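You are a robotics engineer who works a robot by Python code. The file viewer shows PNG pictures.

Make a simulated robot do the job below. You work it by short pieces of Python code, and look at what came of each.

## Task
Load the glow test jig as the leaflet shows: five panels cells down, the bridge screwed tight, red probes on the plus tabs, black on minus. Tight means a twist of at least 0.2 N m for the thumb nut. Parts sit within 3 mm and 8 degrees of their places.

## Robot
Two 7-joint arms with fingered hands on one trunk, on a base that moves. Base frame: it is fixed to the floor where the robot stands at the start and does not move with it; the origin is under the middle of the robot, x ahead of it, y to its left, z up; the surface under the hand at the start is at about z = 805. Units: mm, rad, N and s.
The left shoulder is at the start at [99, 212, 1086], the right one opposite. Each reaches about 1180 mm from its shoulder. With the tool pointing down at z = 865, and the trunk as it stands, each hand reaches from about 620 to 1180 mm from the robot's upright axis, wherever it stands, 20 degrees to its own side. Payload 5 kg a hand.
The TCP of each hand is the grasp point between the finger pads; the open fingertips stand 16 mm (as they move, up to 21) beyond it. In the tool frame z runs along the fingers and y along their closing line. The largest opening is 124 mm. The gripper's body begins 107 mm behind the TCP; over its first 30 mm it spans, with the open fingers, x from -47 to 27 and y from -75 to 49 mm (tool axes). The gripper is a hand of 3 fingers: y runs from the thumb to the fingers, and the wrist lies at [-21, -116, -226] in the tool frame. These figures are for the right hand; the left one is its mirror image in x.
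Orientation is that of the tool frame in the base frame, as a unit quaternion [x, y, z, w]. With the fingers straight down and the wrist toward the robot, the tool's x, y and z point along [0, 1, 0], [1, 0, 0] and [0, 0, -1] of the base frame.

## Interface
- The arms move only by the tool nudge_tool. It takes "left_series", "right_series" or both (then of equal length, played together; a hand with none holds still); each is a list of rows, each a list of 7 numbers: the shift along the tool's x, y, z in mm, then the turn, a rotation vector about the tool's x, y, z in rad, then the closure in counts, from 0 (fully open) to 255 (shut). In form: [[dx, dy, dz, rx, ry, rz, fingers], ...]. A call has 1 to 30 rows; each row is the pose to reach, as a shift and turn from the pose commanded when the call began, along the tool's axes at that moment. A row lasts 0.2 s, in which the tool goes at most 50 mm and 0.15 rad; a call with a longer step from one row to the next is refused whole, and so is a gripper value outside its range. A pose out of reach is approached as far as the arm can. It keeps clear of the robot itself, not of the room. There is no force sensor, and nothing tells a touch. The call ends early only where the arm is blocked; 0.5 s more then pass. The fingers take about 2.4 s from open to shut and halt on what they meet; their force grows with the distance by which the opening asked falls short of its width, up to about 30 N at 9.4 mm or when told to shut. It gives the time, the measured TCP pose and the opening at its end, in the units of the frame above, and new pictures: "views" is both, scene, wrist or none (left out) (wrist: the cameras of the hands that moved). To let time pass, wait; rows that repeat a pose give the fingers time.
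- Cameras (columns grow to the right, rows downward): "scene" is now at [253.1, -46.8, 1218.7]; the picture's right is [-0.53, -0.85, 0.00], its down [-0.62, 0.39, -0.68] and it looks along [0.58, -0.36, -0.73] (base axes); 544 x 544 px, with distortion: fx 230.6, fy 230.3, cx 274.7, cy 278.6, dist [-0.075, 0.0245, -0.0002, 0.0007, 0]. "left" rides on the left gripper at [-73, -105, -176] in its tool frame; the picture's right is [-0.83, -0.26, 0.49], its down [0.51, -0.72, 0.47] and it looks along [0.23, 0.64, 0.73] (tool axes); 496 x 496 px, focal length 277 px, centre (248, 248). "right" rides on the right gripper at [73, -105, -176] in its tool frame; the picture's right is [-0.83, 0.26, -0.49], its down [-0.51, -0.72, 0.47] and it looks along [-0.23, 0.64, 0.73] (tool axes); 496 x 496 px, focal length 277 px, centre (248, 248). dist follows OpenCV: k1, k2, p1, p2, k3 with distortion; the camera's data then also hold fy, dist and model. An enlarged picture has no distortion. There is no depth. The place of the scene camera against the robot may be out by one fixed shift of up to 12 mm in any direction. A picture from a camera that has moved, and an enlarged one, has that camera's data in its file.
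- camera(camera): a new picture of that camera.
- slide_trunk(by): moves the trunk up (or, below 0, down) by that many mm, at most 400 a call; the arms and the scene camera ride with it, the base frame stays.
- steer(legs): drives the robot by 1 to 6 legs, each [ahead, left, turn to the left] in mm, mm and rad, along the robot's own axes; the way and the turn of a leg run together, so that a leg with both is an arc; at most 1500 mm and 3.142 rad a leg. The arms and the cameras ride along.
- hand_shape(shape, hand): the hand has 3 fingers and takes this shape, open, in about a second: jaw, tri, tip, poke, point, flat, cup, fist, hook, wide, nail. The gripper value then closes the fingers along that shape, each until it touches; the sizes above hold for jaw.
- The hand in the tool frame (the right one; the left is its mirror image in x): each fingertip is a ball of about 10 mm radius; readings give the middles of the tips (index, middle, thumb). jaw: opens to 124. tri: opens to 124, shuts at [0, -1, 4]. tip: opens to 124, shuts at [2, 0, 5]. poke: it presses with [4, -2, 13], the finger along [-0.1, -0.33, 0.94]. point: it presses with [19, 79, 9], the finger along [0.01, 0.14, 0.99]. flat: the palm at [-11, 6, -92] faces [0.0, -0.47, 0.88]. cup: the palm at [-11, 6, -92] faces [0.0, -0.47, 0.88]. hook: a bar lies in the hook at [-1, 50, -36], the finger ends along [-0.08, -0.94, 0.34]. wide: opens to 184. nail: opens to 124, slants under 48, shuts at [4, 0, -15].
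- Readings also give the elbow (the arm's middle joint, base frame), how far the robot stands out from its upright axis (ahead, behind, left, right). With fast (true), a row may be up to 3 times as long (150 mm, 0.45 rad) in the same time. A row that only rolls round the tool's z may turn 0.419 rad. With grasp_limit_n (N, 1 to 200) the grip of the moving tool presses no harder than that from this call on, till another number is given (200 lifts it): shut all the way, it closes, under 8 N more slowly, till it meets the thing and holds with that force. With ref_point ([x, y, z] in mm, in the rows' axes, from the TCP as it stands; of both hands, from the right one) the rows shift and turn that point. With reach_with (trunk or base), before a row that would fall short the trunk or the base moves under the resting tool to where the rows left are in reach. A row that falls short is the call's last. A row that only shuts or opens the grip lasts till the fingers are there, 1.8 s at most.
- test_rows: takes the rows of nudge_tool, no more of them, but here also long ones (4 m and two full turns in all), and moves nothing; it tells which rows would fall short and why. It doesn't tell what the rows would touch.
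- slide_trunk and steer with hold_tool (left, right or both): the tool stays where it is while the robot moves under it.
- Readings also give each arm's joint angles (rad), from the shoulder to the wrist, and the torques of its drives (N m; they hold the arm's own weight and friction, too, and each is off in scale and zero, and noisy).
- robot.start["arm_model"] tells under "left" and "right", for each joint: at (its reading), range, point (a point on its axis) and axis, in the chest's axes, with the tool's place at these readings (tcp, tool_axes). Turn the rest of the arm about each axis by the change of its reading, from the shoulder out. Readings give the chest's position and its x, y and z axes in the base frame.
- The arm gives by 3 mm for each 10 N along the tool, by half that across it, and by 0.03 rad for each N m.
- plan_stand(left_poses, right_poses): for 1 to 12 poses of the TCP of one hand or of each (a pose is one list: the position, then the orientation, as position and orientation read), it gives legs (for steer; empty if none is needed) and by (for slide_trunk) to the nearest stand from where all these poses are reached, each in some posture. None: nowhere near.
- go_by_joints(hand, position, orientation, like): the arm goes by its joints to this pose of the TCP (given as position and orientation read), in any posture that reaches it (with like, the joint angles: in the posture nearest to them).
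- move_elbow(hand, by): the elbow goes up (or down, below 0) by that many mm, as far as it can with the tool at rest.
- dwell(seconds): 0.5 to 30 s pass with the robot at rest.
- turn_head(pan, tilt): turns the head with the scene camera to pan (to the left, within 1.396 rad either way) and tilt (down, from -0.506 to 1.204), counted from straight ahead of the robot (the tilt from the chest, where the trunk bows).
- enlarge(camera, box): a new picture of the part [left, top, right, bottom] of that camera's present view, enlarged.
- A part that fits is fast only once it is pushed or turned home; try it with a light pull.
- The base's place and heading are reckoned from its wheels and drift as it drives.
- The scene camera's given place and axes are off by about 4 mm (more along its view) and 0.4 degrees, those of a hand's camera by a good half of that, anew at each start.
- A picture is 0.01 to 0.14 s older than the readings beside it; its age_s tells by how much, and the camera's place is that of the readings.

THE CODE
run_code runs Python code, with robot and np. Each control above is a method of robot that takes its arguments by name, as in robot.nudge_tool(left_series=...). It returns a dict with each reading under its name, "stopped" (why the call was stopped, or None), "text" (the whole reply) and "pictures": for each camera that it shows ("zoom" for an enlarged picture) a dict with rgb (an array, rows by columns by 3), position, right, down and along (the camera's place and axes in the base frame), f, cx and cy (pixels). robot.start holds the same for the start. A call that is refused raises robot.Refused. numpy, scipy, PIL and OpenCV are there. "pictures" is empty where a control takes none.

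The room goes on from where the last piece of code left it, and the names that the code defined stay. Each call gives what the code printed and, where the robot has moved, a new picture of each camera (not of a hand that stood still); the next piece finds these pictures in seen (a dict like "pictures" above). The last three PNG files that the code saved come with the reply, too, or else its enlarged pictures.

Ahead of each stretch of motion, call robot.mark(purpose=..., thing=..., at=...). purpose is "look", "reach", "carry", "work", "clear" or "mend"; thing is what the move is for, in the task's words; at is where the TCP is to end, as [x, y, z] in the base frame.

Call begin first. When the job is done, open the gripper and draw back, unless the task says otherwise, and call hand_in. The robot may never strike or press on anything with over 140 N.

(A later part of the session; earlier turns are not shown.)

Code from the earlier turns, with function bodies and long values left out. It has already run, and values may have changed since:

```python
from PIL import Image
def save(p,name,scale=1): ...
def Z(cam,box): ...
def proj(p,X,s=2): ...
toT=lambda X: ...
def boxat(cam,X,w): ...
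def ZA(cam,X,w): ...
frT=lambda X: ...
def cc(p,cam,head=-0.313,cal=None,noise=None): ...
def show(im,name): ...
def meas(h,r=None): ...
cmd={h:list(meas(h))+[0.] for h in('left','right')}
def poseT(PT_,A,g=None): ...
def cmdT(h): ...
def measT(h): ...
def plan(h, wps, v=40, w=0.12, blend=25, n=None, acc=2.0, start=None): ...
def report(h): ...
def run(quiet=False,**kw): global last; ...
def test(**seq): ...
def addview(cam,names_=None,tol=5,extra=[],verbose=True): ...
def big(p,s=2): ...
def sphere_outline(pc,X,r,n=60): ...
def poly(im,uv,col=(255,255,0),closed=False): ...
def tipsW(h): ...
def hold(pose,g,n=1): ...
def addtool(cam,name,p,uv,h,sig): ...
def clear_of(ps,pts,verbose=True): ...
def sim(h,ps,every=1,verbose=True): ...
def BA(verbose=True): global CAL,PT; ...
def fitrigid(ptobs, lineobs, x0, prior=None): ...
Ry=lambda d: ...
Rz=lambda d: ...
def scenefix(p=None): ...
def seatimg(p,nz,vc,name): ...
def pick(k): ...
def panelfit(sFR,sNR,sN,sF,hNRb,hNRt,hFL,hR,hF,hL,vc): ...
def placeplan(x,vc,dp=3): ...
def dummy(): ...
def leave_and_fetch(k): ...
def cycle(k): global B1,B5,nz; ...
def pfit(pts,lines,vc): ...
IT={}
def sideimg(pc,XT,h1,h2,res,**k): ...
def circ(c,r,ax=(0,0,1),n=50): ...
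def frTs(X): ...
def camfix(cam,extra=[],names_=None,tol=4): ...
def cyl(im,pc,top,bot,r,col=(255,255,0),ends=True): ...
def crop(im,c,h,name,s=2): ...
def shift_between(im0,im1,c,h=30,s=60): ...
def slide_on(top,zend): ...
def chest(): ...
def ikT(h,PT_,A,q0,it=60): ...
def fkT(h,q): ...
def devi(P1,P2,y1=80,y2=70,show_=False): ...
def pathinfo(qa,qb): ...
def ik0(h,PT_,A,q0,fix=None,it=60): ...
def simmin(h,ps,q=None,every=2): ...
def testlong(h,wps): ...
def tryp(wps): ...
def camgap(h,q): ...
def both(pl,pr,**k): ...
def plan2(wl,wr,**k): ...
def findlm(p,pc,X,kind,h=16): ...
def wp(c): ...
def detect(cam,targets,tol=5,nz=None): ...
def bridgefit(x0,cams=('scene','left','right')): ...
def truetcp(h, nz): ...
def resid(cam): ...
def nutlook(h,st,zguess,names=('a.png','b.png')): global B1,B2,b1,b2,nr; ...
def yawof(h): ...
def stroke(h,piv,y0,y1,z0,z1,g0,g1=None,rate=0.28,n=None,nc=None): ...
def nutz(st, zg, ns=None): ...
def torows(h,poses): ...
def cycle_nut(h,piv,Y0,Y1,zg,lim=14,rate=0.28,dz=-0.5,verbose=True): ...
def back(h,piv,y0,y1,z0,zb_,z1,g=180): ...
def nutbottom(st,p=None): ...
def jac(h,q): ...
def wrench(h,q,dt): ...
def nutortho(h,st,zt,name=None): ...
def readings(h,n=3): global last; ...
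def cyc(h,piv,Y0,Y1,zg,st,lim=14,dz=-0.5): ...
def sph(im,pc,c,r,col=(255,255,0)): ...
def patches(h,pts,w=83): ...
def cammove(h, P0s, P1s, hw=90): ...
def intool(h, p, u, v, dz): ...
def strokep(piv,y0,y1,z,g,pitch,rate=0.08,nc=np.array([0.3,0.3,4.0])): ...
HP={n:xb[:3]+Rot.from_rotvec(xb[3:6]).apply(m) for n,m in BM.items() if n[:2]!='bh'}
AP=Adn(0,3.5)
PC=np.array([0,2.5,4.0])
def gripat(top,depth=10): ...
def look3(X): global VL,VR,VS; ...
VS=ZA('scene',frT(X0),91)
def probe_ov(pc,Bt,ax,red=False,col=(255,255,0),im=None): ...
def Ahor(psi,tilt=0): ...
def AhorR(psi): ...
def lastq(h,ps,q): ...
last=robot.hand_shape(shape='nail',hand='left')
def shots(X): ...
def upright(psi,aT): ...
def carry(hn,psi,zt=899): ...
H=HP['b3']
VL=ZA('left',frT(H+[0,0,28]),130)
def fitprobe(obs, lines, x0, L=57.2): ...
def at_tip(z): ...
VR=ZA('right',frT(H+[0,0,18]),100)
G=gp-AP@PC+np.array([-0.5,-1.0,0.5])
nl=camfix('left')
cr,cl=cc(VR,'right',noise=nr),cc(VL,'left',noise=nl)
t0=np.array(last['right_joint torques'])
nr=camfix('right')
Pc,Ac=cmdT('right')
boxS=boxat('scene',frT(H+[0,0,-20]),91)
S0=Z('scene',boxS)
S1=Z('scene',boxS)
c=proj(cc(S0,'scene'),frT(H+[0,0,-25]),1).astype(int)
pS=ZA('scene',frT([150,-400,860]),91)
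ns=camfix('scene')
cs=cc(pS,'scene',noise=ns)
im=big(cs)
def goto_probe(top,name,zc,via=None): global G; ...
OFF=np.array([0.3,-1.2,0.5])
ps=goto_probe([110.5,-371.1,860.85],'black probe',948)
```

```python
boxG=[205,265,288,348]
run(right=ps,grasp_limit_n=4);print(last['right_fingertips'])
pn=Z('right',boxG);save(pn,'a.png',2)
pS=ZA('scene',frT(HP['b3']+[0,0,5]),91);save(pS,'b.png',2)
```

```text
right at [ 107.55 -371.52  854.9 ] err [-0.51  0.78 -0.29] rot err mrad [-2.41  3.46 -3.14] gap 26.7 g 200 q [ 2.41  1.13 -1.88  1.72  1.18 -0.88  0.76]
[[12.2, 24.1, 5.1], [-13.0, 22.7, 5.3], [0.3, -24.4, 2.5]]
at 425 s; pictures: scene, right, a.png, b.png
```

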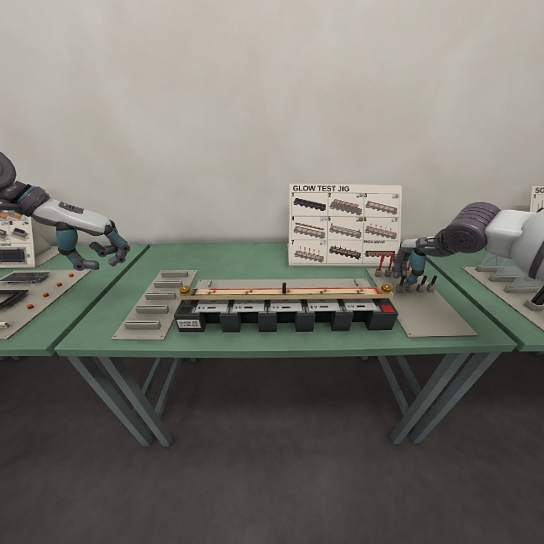

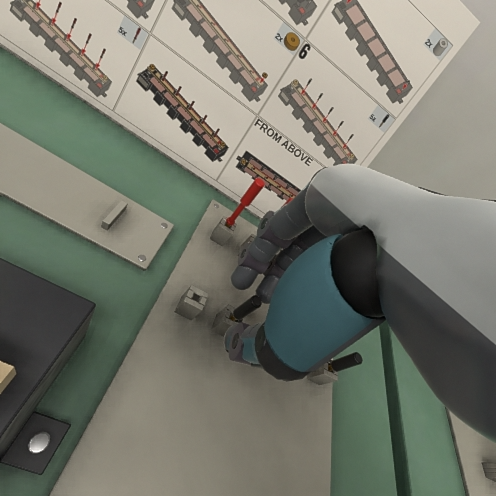

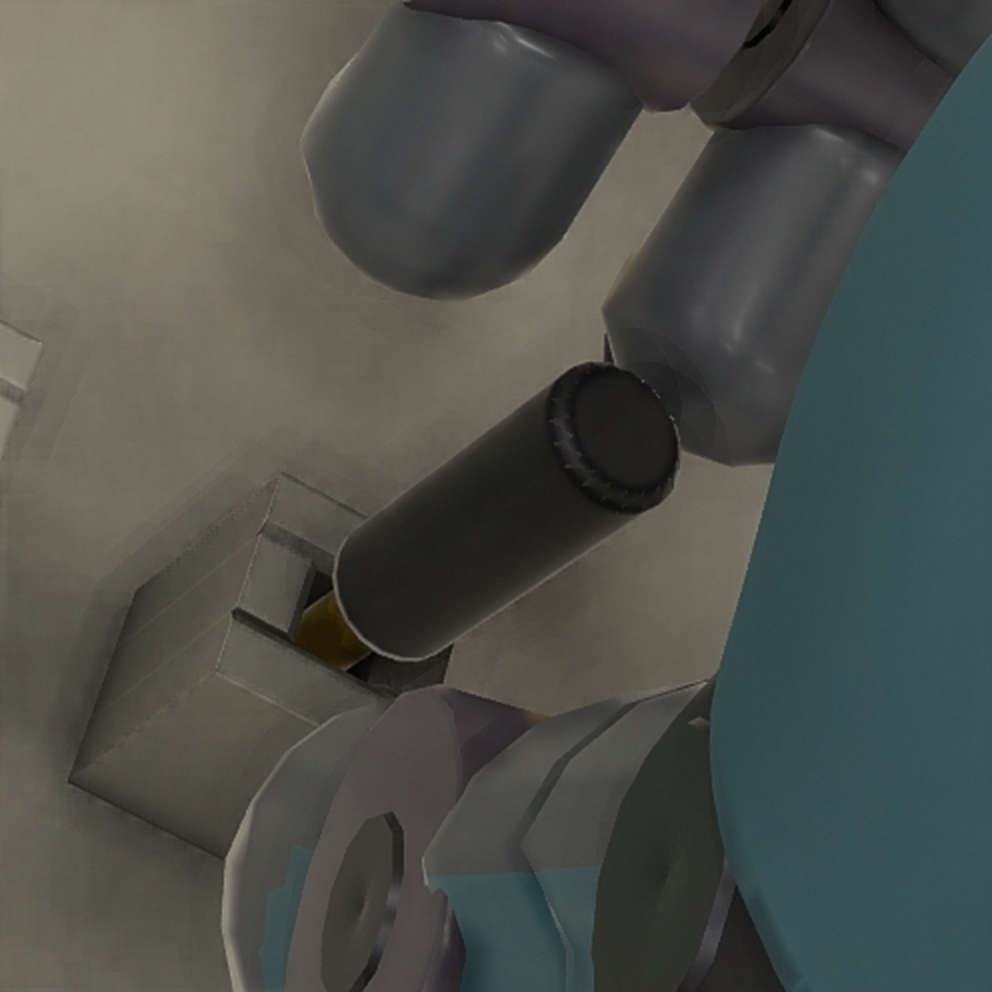

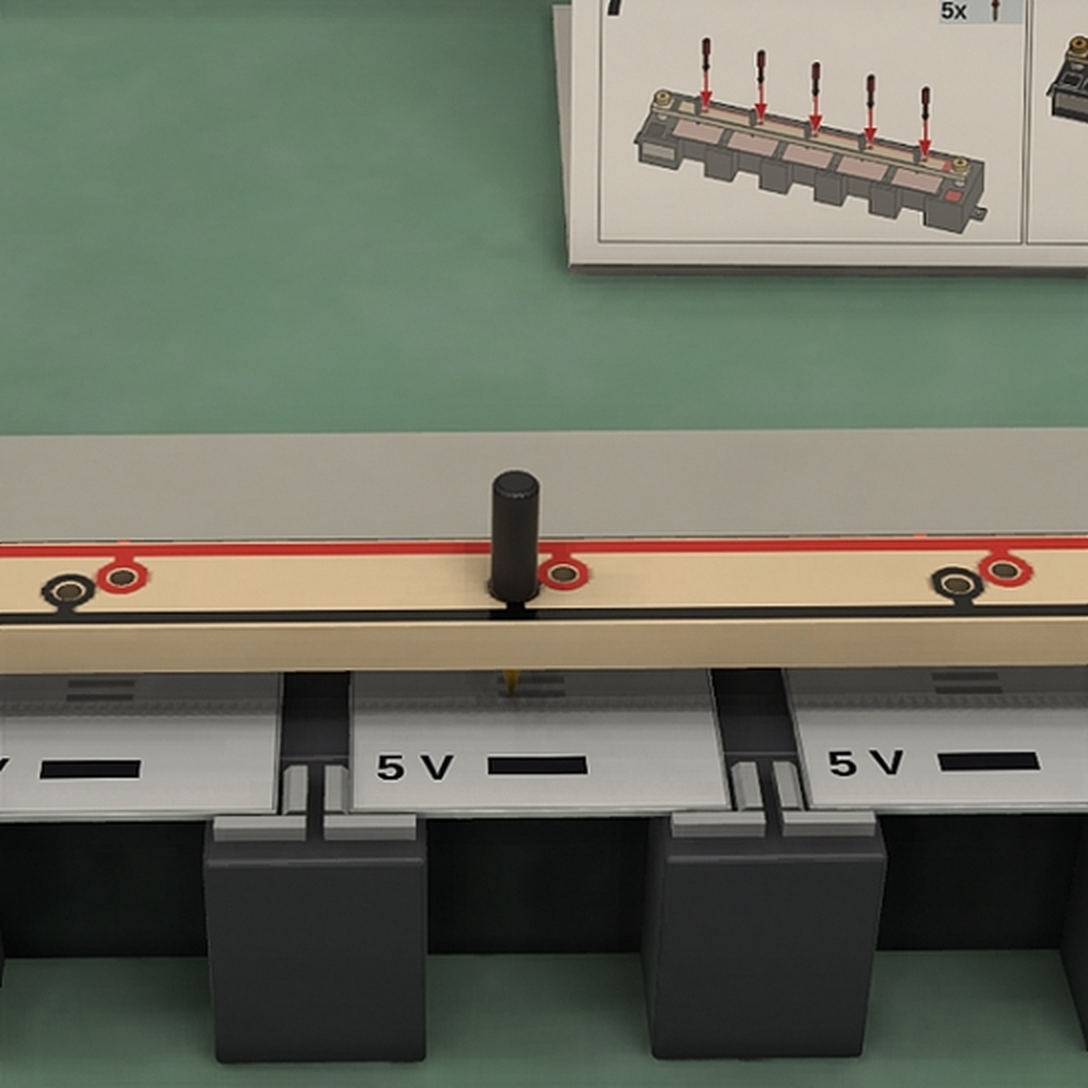

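```python
def grab(uv,name,dest,lim=4):
    global G,pg
    t=intool('right',pn,uv[0],uv[1],-6.3);d=AP@np.array([t[0],t[1]-0.6-2.3,0]);print('top in tool',t,'correction',d.round(2))
    if np.linalg.norm(d)>0.6: G=G+[d[0],d[1],0]
    robot.mark(purpose='carry',thing=name,at=list(frT(dest)))
    run(right=hold(poseT(G,AP),255,2),grasp_limit_n=lim,quiet=True);print(last['right_fingertips'],last['time']);pg=Z('right',boxG)
grab((624,428),'black probe',HP['b1']+[0,0,22])
run(right=plan('right',[poseT(G+[0,0,30],AP,255)],v=10,acc=1.5),grasp_limit_n=4);print(last['right_fingertips'],last['time'])
p2=Z('right',boxG);save(pg,'a.png',2);save(p2,'b.png',2)
```

```text
top in tool [ 0.56  2.98 -6.3 ] correction [0.08 0.56 0.01]
[[12.3, 5.1, 5.9], [-11.6, 7.8, 5.3], [0.7, -12.1, 3.7]] 426.9
right at [ 107.55 -371.52  885.2 ] err [-0.51  0.78  0.01] rot err mrad [-2.01  0.62 -1.94] gap 0.2 g 255 q [ 2.45  1.13 -1.87  1.72  1.21 -0.92  0.73]
[[12.3, 5.1, 5.9], [-11.6, 7.8, 5.3], [0.7, -12.1, 3.7]] 428.4
at 428 s; pictures: scene, right, a.png, b.png
```

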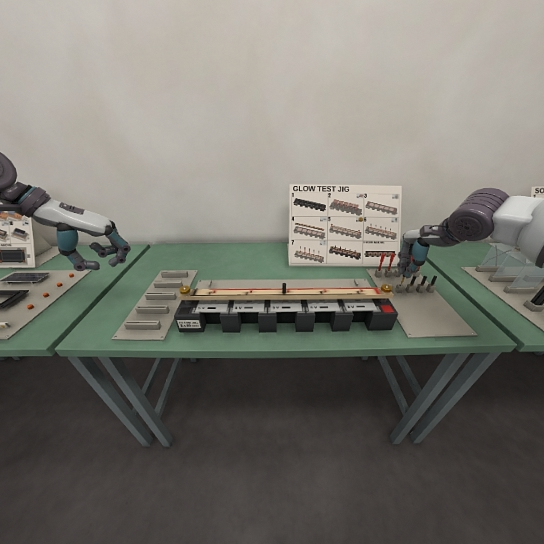

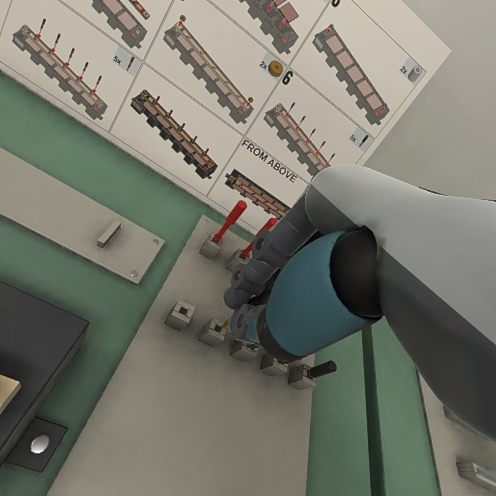

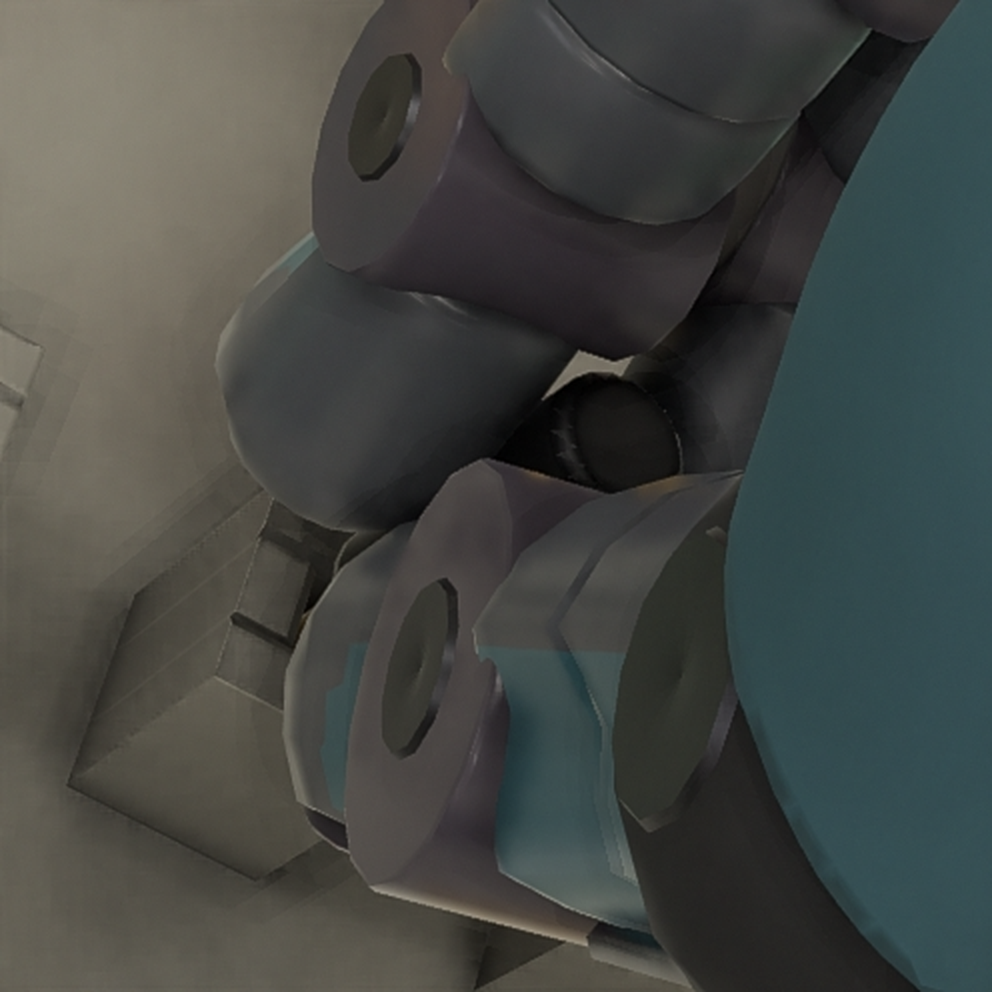

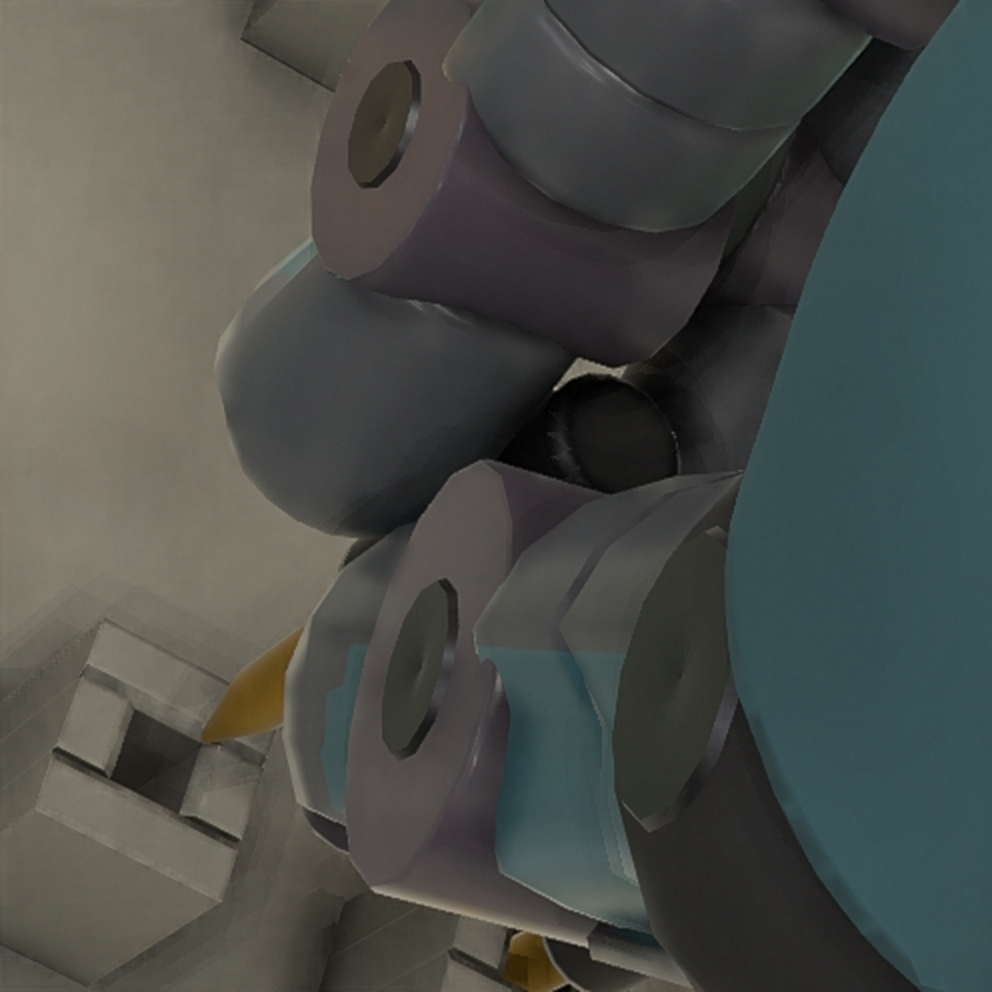

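```python
def carry_probe(hn,tipuv,L,off,zc):
    global H,tipT,cs,cr,cl
    H=HP[hn];tipT=intool('right',Z('right',boxG),tipuv[0],tipuv[1],L) if tipuv else np.array([0.5,1.0-L*np.tan(np.radians(3.5))+2.3,L]);print('tip in tool',tipT)
    T1=H+[0,0,6]-AP@tipT-np.array(off);Pc=cmdT('right')[0]
    wps=[poseT([Pc[0],Pc[1],Pc[2]+18],AP,255)+(18,),poseT([max(Pc[0]-45,65),max(Pc[1]+100,-275),zc],AP,255)+(35,)]
    if T1[1]-45>-250: wps+=[poseT([T1[0]+30,T1[1]-45,zc],AP,255)+(42,)]
    wps+=[poseT(T1+[0,0,9],AP,255)+(22,),poseT(T1,AP,255)+(7,)]
    return plan('right',wps)
def hoverlook(dz=14):
    global cs,cr,cl,ns,nr,nl,TO
    look3(H+[0,0,dz]);ns=camfix('scene');nr=camfix('right');nl=camfix('left')
    cs,cr,cl=cc(VS,'scene',noise=ns),cc(VR,'right',noise=nr),cc(VL,'left',noise=nl);TO=truetcp('right',nr)-cmdT('right')[0];print('true-cmd',TO)
    save(VS,'a.png',2);save(VR,'b.png',2);save(VL,'c.png',2)
ps=carry_probe('b1',(203,740),50.9,[-0.5,1.5,-0.5],964)
for b in ps: print(toT(b[0]).round(1))
run(right=ps,grasp_limit_n=4);print(last['right_fingertips']);hoverlook()
```

```text
tip in tool [ 1.52 -2.13 50.9 ]
[ 108.1 -372.3  889.6]
[ 105.3 -365.8  901.9]
[  97.1 -346.8  918.6]
[  85.4 -319.7  935.2]
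[  73.9 -292.2  951.3]
[  65.3 -259.8  961.4]
[  60.4 -221.4  964. ]
[  56.8 -180.9  964. ]
[  53.1 -140.3  964. ]
[ 49.5 -99.8 964. ]
[ 45.8 -59.3 964. ]
[ 42.2 -18.8 964. ]
[ 38.6  21.7 964. ]
[ 34.9  62.3 964. ]
[ 31.3 102.8 964. ]
[ 25.8 138.  963.4]
[ 16.5 162.7 961.6]
[  5.4 179.6 958.8]
[ -1.3 189.5 954.4]
[ -2.7 191.7 950.1]
[ -2.7 191.7 948.3]
right at [ -2.5  192.25 948.3 ] err [ 0.17  0.59 -0.04] rot err mrad [-2.01  0.62 -1.94] gap 0.2 g 255 q [ 2.51  0.25 -1.75  1.82  1.13 -1.42  1.64]
[[12.2, 4.0, 4.5], [-11.6, 7.8, 5.3], [0.7, -12.1, 3.7]]
scene 6 lm; nz [-0.01  0.07 -0.17 -0.32 -0.53 -0.07] max res 1.3
right 7 lm; nz [-0.08 -0.4   0.42 -0.92  0.24  0.97] max res 1.7
left 6 lm; nz [-0.08  1.59 -0.17 -0.18 -0.33 -1.28] max res 3.2
true-cmd [ 0.56  0.66 -0.23]
at 433 s; pictures: scene, right, a.png, b.png, c.png
```

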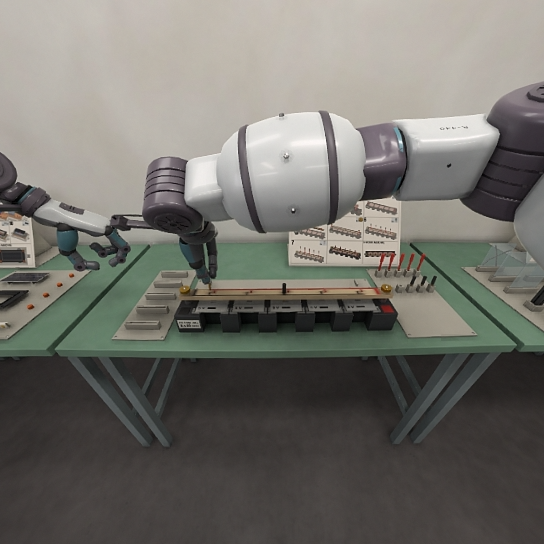

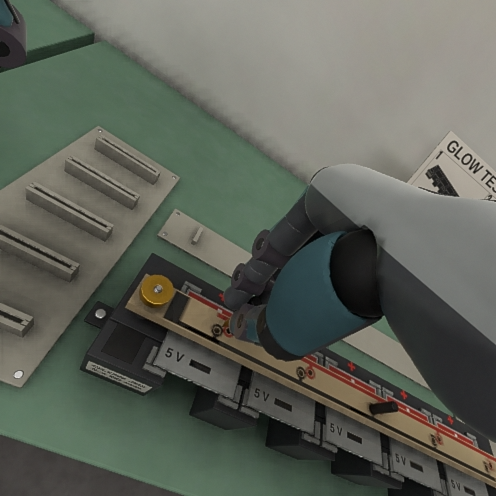

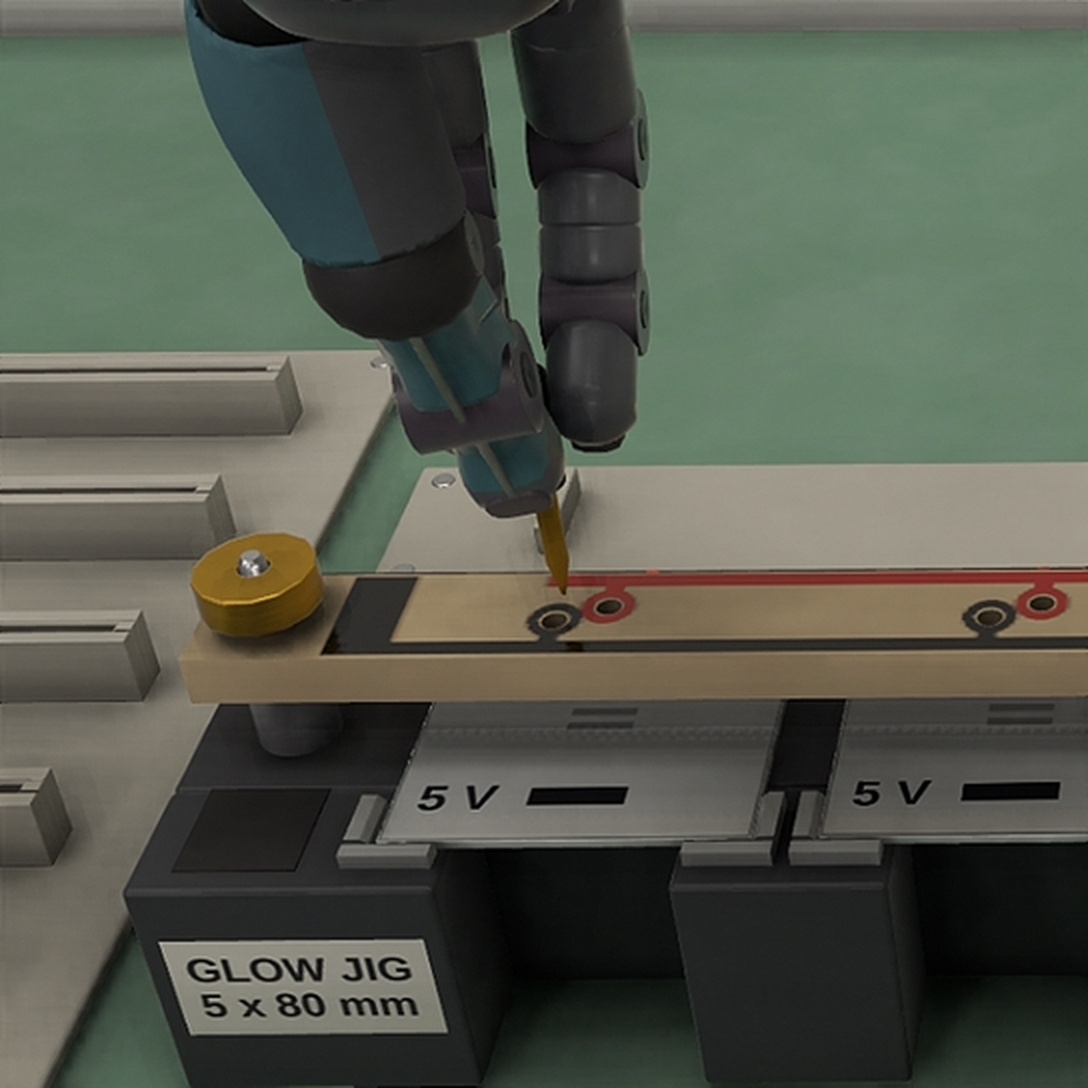

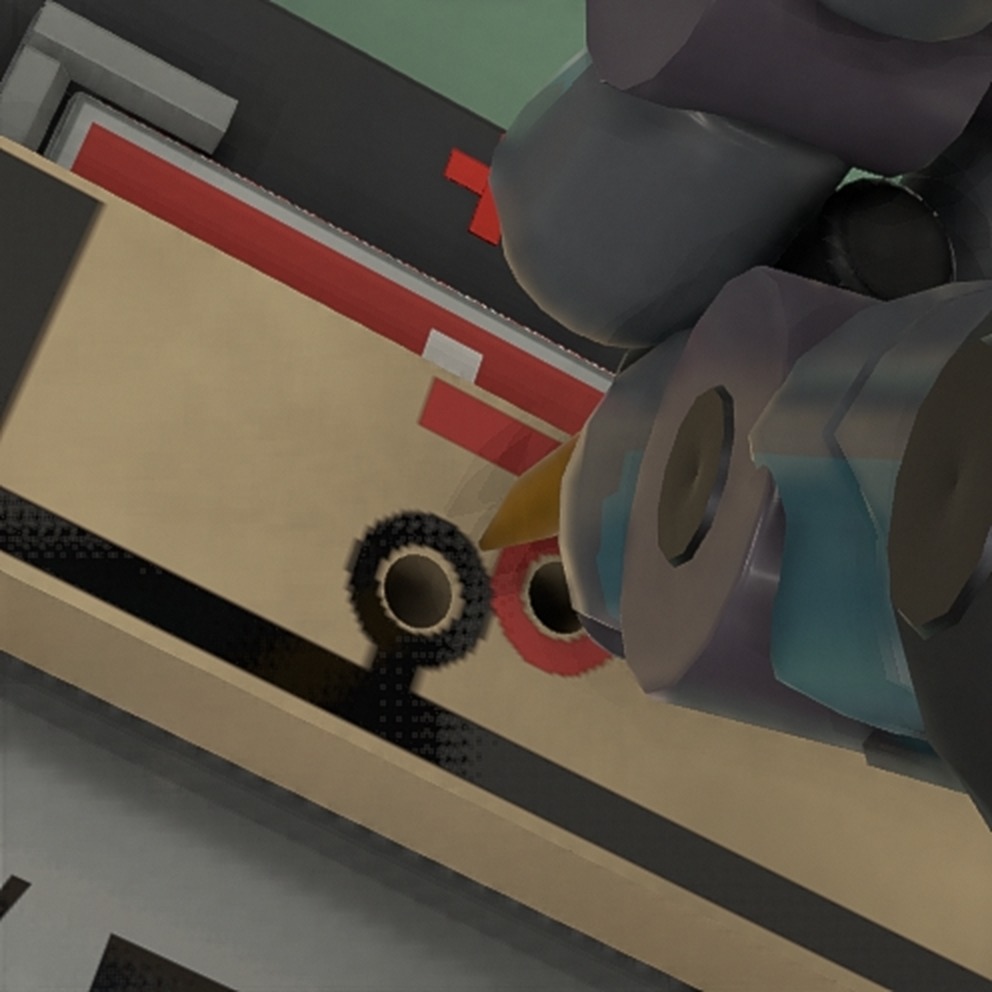

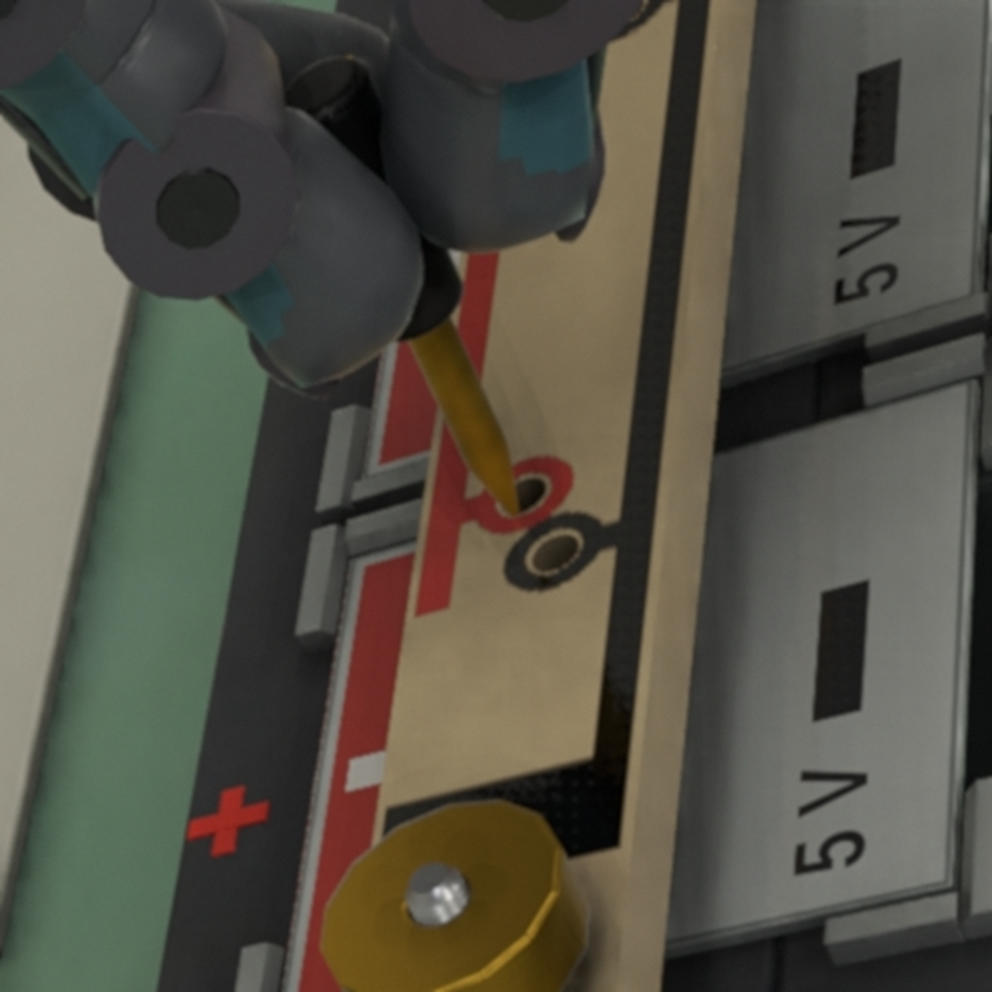

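```python
def aim(hole,tip,butt,L=57.2,lines=()):
    cams={'s':cs,'r':cr,'l':cl};sh={k:(proj(cams[k],frT(H))-np.array(hole[k]) if k in hole else np.zeros(2)) for k in cams}
    obs=[(cams[k],*(np.array(v)+sh[k]),L) for k,v in tip.items()]+[(cams[k],*(np.array(v)+sh[k]),0) for k,v in butt.items()]
    print('shifts',{k:v.round(1) for k,v in sh.items()})
    b,a=fitprobe(obs,[(cams[k],*(np.array([u,v])+sh[k])) for k,u,v in lines],H+[0,0,L+6],L);print('tip - hole',(b+L*a-H).round(2));return b,a
b_,a_=aim(dict(s=(554,620),r=(418,591),l=(555,551)),dict(s=(563,595),r=(482,548),l=(516,514)),dict(r=(897,245),l=(325,84)))
```

```text
shifts {'s': array([2.5, 1.4]), 'r': array([4. , 1.5]), 'l': array([-0. ,  0.1])}
butt [  1.47 192.32 952.93] tip [  0.77 192.62 895.74] lean deg [-0.7  0.3] res [-0.1 -1.  -0.1 -0.8  1.2 -0.8 -1.4  3.  -4.9 -0.4]
tip - hole [ 2.96 -2.06  4.83]
at 433 s; pictures: none, as the robot has not moved
```

```python
def seat(b,a,name,L=57.2,top=918.9,over=2.5):
    global S0,S1
    Pc,Ac=cmdT('right');tip=b+L*a;mid=tip-a*22
    d0=H-tip;d1=H-mid;d1[2]=top-over-b[2]
    robot.mark(purpose='carry',thing=name,at=list(frT(Pc+d1)))
    ps=plan('right',[poseT(Pc+[d0[0],d0[1],min(0,d0[2]+2.5)],Ac,255)+(3,),poseT(Pc+[d0[0],d0[1],d0[2]-5],Ac,255)+(4,),poseT(Pc+d1+[0,0,5],Ac,255)+(6,),poseT(Pc+d1,Ac,255)+(3,)],acc=1.5)
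    if not run(right=ps,grasp_limit_n=4): return
    print(last['right_fingertips']);nr=camfix('right');e0=truetcp('right',nr)-cmdT('right')[0]-TO;print('give at the push',e0.round(2))
    bx=boxat('scene',frT(H+[0,0,-20]),91);S0=Z('scene',bx)
    robot.mark(purpose='work',thing=name,at=list(frT(Pc+d1+[0,0,over+2.5])))
    run(right=plan('right',[poseT(Pc+d1+[0,0,over+2.5],Ac,255)],v=3,acc=1),grasp_limit_n=4,quiet=True)
    nr=camfix('right');e1=truetcp('right',nr)-cmdT('right')[0]-TO;print('give at the pull',e1.round(2),last['right_fingertips'])
    S1=Z('scene',bx);c=proj(cc(S0,'scene'),frT(H+[0,0,-25]),1).astype(int)
    show(np.array(Image.fromarray(np.hstack([S['rgb'][c[1]-60:c[1]+40,c[0]-50:c[0]+50] for S in(S0,S1)])).resize((1200,600),Image.LANCZOS)),'a.png')
    look3(H+[0,0,top-907]);save(VR,'b.png',2);save(VL,'c.png',2)
seat(b_,a_,'black probe')
```

```text
right at [ -5.75 195.2  913.8 ] err [0.15 1.36 1.99] rot err mrad [-2.01  0.62 -1.94] gap 0.2 g 255 q [ 2.47  0.24 -1.77  1.84  1.08 -1.41  1.68]
[[12.2, 4.0, 4.5], [-11.6, 7.8, 5.3], [-0.1, -10.9, 3.6]]
right 5 lm; nz [-0.31 -0.67 -0.48  1.01 -1.08 -0.91] max res 1.4
give at the push [-0.21  1.66  2.73]
right 6 lm; nz [-0.63 -0.36  0.06  0.44 -1.31  0.13] max res 1.3
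give at the pull [-2.    0.9  -2.77] [[11.9, 4.6, 4.9], [-11.6, 7.8, 5.3], [-0.3, -11.7, 3.8]]
at 436 s; pictures: scene, right, a.png, b.png, c.png
```

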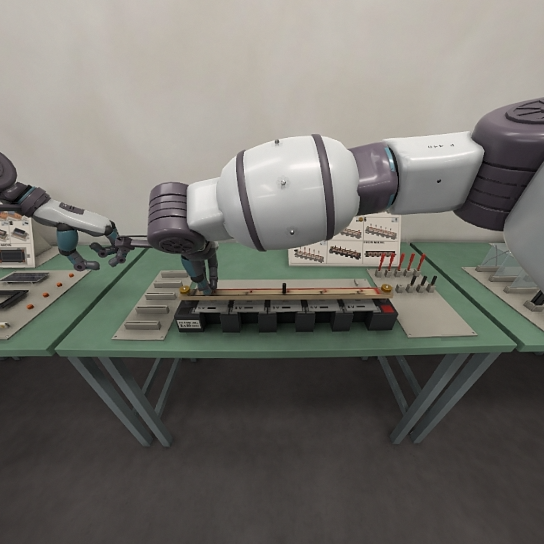

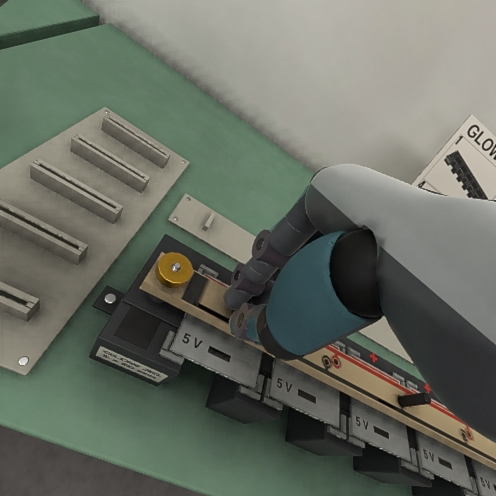

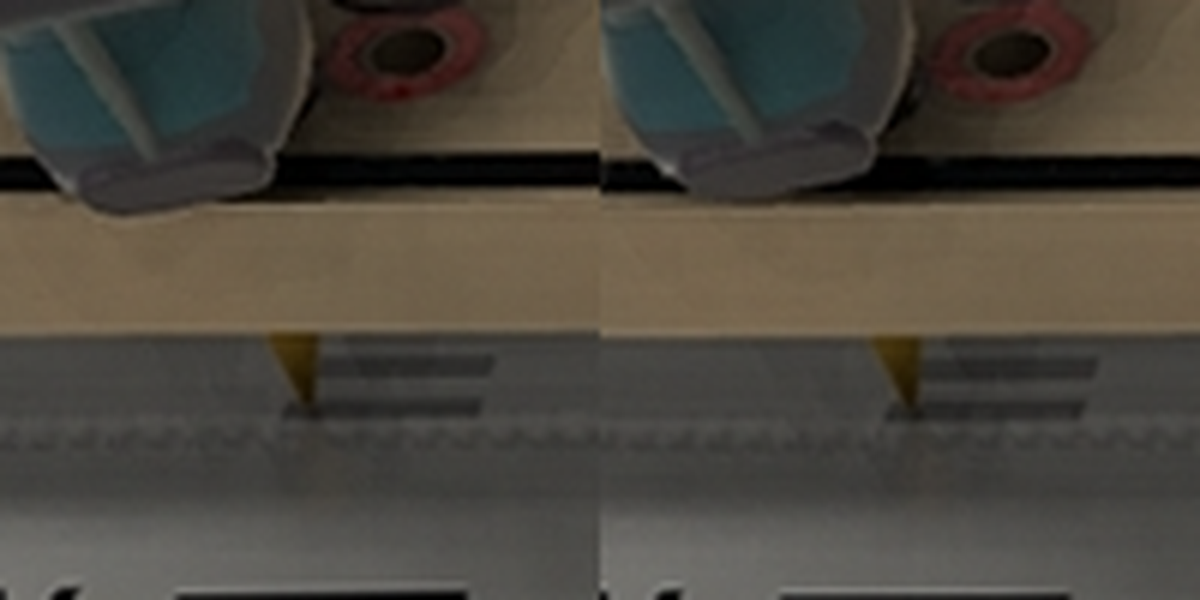

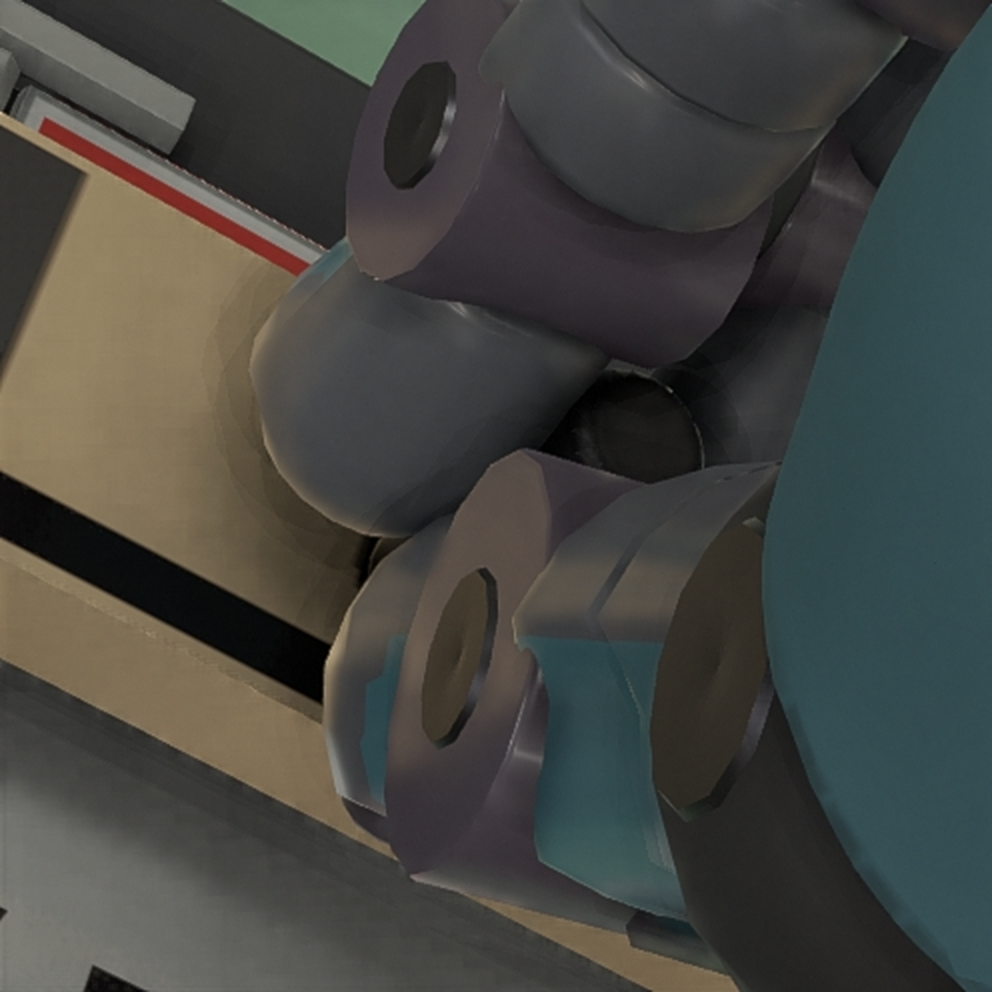

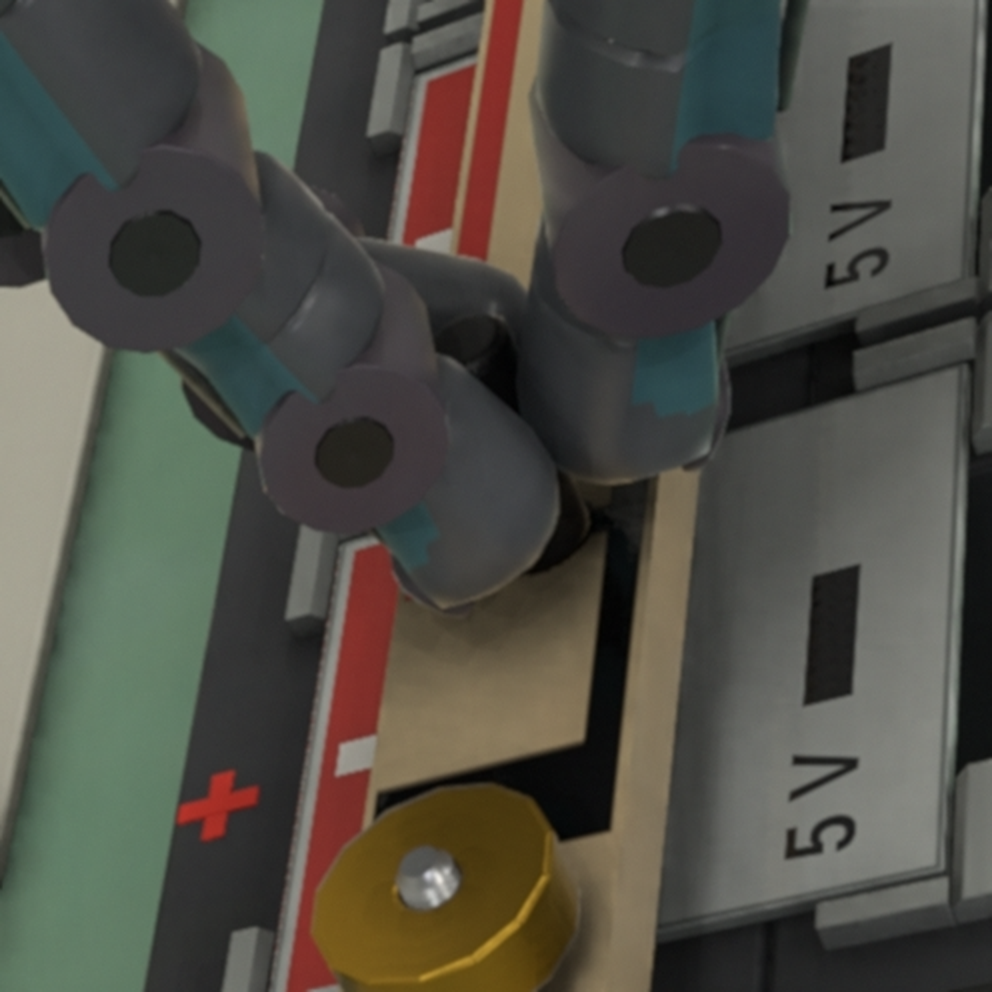

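```python
OFF=np.array([0.3,-1.0,0.2])
ps=goto_probe([110.5,-406.0,860.85],'black probe',948)
print(min(toT(b[0])[2] for b in ps[3:] if toT(b[0])[1]>-290))
run(right=ps,grasp_limit_n=4);print(last['right_fingertips'])
pn=Z('right',boxG);save(pn,'a.png',2)
```

```text
939.3740000317848
right at [ 107.14 -407.85  856.1 ] err [-0.92 -0.85  1.21] rot err mrad [-3.63  1.8  -1.99] gap 27.3 g 200 q [ 2.42  1.17 -1.89  1.68  1.22 -0.85  0.68]
[[11.7, 23.0, 4.3], [-11.3, 22.9, 5.5], [0.7, -23.6, 3.9]]
at 442 s; pictures: scene, right, a.png
```

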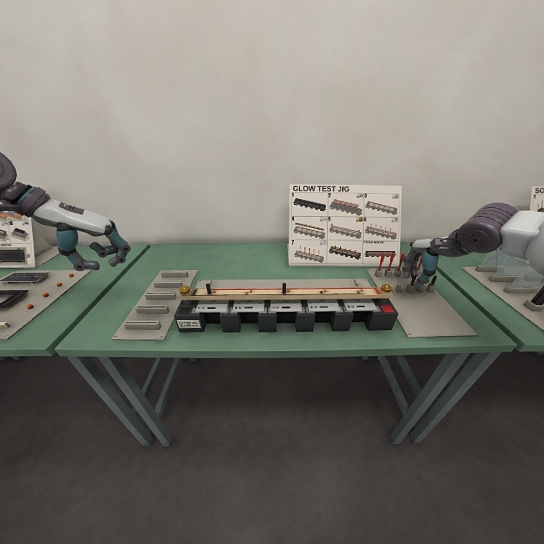

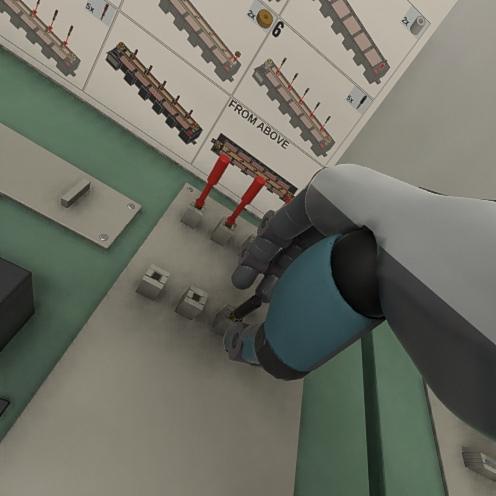

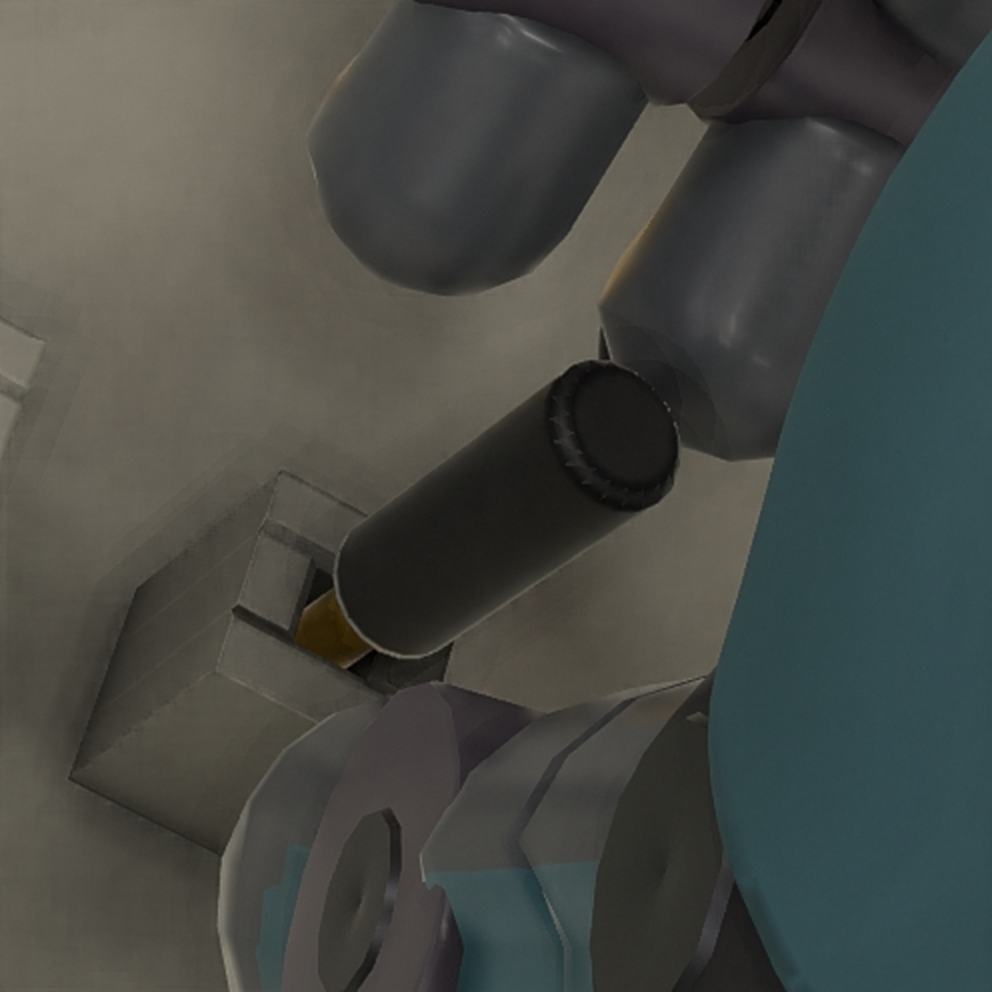

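```python
def carry2(hn,tipv,off,zc,lift=42,via=None):
    global H
    H=HP[hn];T1=H+[0,0,6]-np.array(tipv)-np.array(off);Pc=cmdT('right')[0]
    wps=[poseT(Pc+[0,0,14],AP,255)+(9,),poseT(Pc+[0,0,lift],AP,255)+(16,),poseT([max(Pc[0]-45,65),-280,zc],AP,255)+(35,)]
    if T1[1]-45>-200: wps+=[poseT([T1[0]+32,T1[1]-45,zc],AP,255)+(42,)]
    wps+=[poseT(T1+[0,0,9] if len(wps)>3 else T1+[0,0,14],AP,255)+(22,),poseT(T1,AP,255)+(7,)]
    return plan('right',wps)
grab((624,426),'black probe',HP['b2']+[0,0,22])
ps=carry2('b2',[2.9,0.3,-52.2],[0.1,1.3,-0.4],964)
print([tuple(toT(b[0]).round().astype(int)) for b in ps])
ft=np.array(last['right_fingertips'])
if ft[2,1]<-9.5:
    run(right=ps,grasp_limit_n=4);print(last['right_fingertips']);hoverlook()
```

```text
top in tool [ 1.94  4.57 -6.3 ] correction [1.66 1.94 0.1 ]
[[12.5, 14.7, 5.2], [-11.5, 14.0, 4.5], [0.2, -15.5, 3.8]] 443.3
[(np.int64(110), np.int64(-405), np.int64(857)), (np.int64(110), np.int64(-405), np.int64(864)), (np.int64(110), np.int64(-405), np.int64(875)), (np.int64(109), np.int64(-402), np.int64(890)), (np.int64(103), np.int64(-387), np.int64(905)), (np.int64(94), np.int64(-360), np.int64(921)), (np.int64(84), np.int64(-332), np.int64(936)), (np.int64(73), np.int64(-303), np.int64(951)), (np.int64(65), np.int64(-270), np.int64(961)), (np.int64(60), np.int64(-232), np.int64(964)), (np.int64(55), np.int64(-192), np.int64(964)), (np.int64(50), np.int64(-151), np.int64(964)), (np.int64(46), np.int64(-111), np.int64(964)), (np.int64(41), np.int64(-70), np.int64(964)), (np.int64(36), np.int64(-30), np.int64(964)), (np.int64(32), np.int64(11), np.int64(964)), (np.int64(25), np.int64(45), np.int64(963)), (np.int64(15), np.int64(70), np.int64(962)), (np.int64(3), np.int64(86), np.int64(960)), (np.int64(-4), np.int64(96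), np.int64(956)), (np.int64(-5), np.int64(98), np.int64(951)), (np.int64(-5), np.int64(98), np.int64(950))]
right at [ -5.8   99.69 950.1 ] err [-0.51  1.61  0.6 ] rot err mrad [-3.63  1.8  -1.99] gap 0.0 g 255 q [ 2.53  0.45 -1.77  1.96  1.11 -1.38  1.59]
[[12.3, 7.5, 4.4], [-11.9, 10.0, 5.4], [1.5, -11.2, 4.2]]
scene 6 lm; nz [-0.01  0.08 -0.1  -0.32 -0.54 -0.09] max res 0.9
right 8 lm; nz [-0.31  0.47 -0.79 -0.69 -1.07 -0.4 ] max res 1.6
left 8 lm; nz [-0.09  1.65 -0.22 -0.17 -0.4  -1.2 ] max res 3.3
true-cmd [-1.62  1.92  0.59]
at 448 s; pictures: scene, right, a.png, b.png, c.png
```

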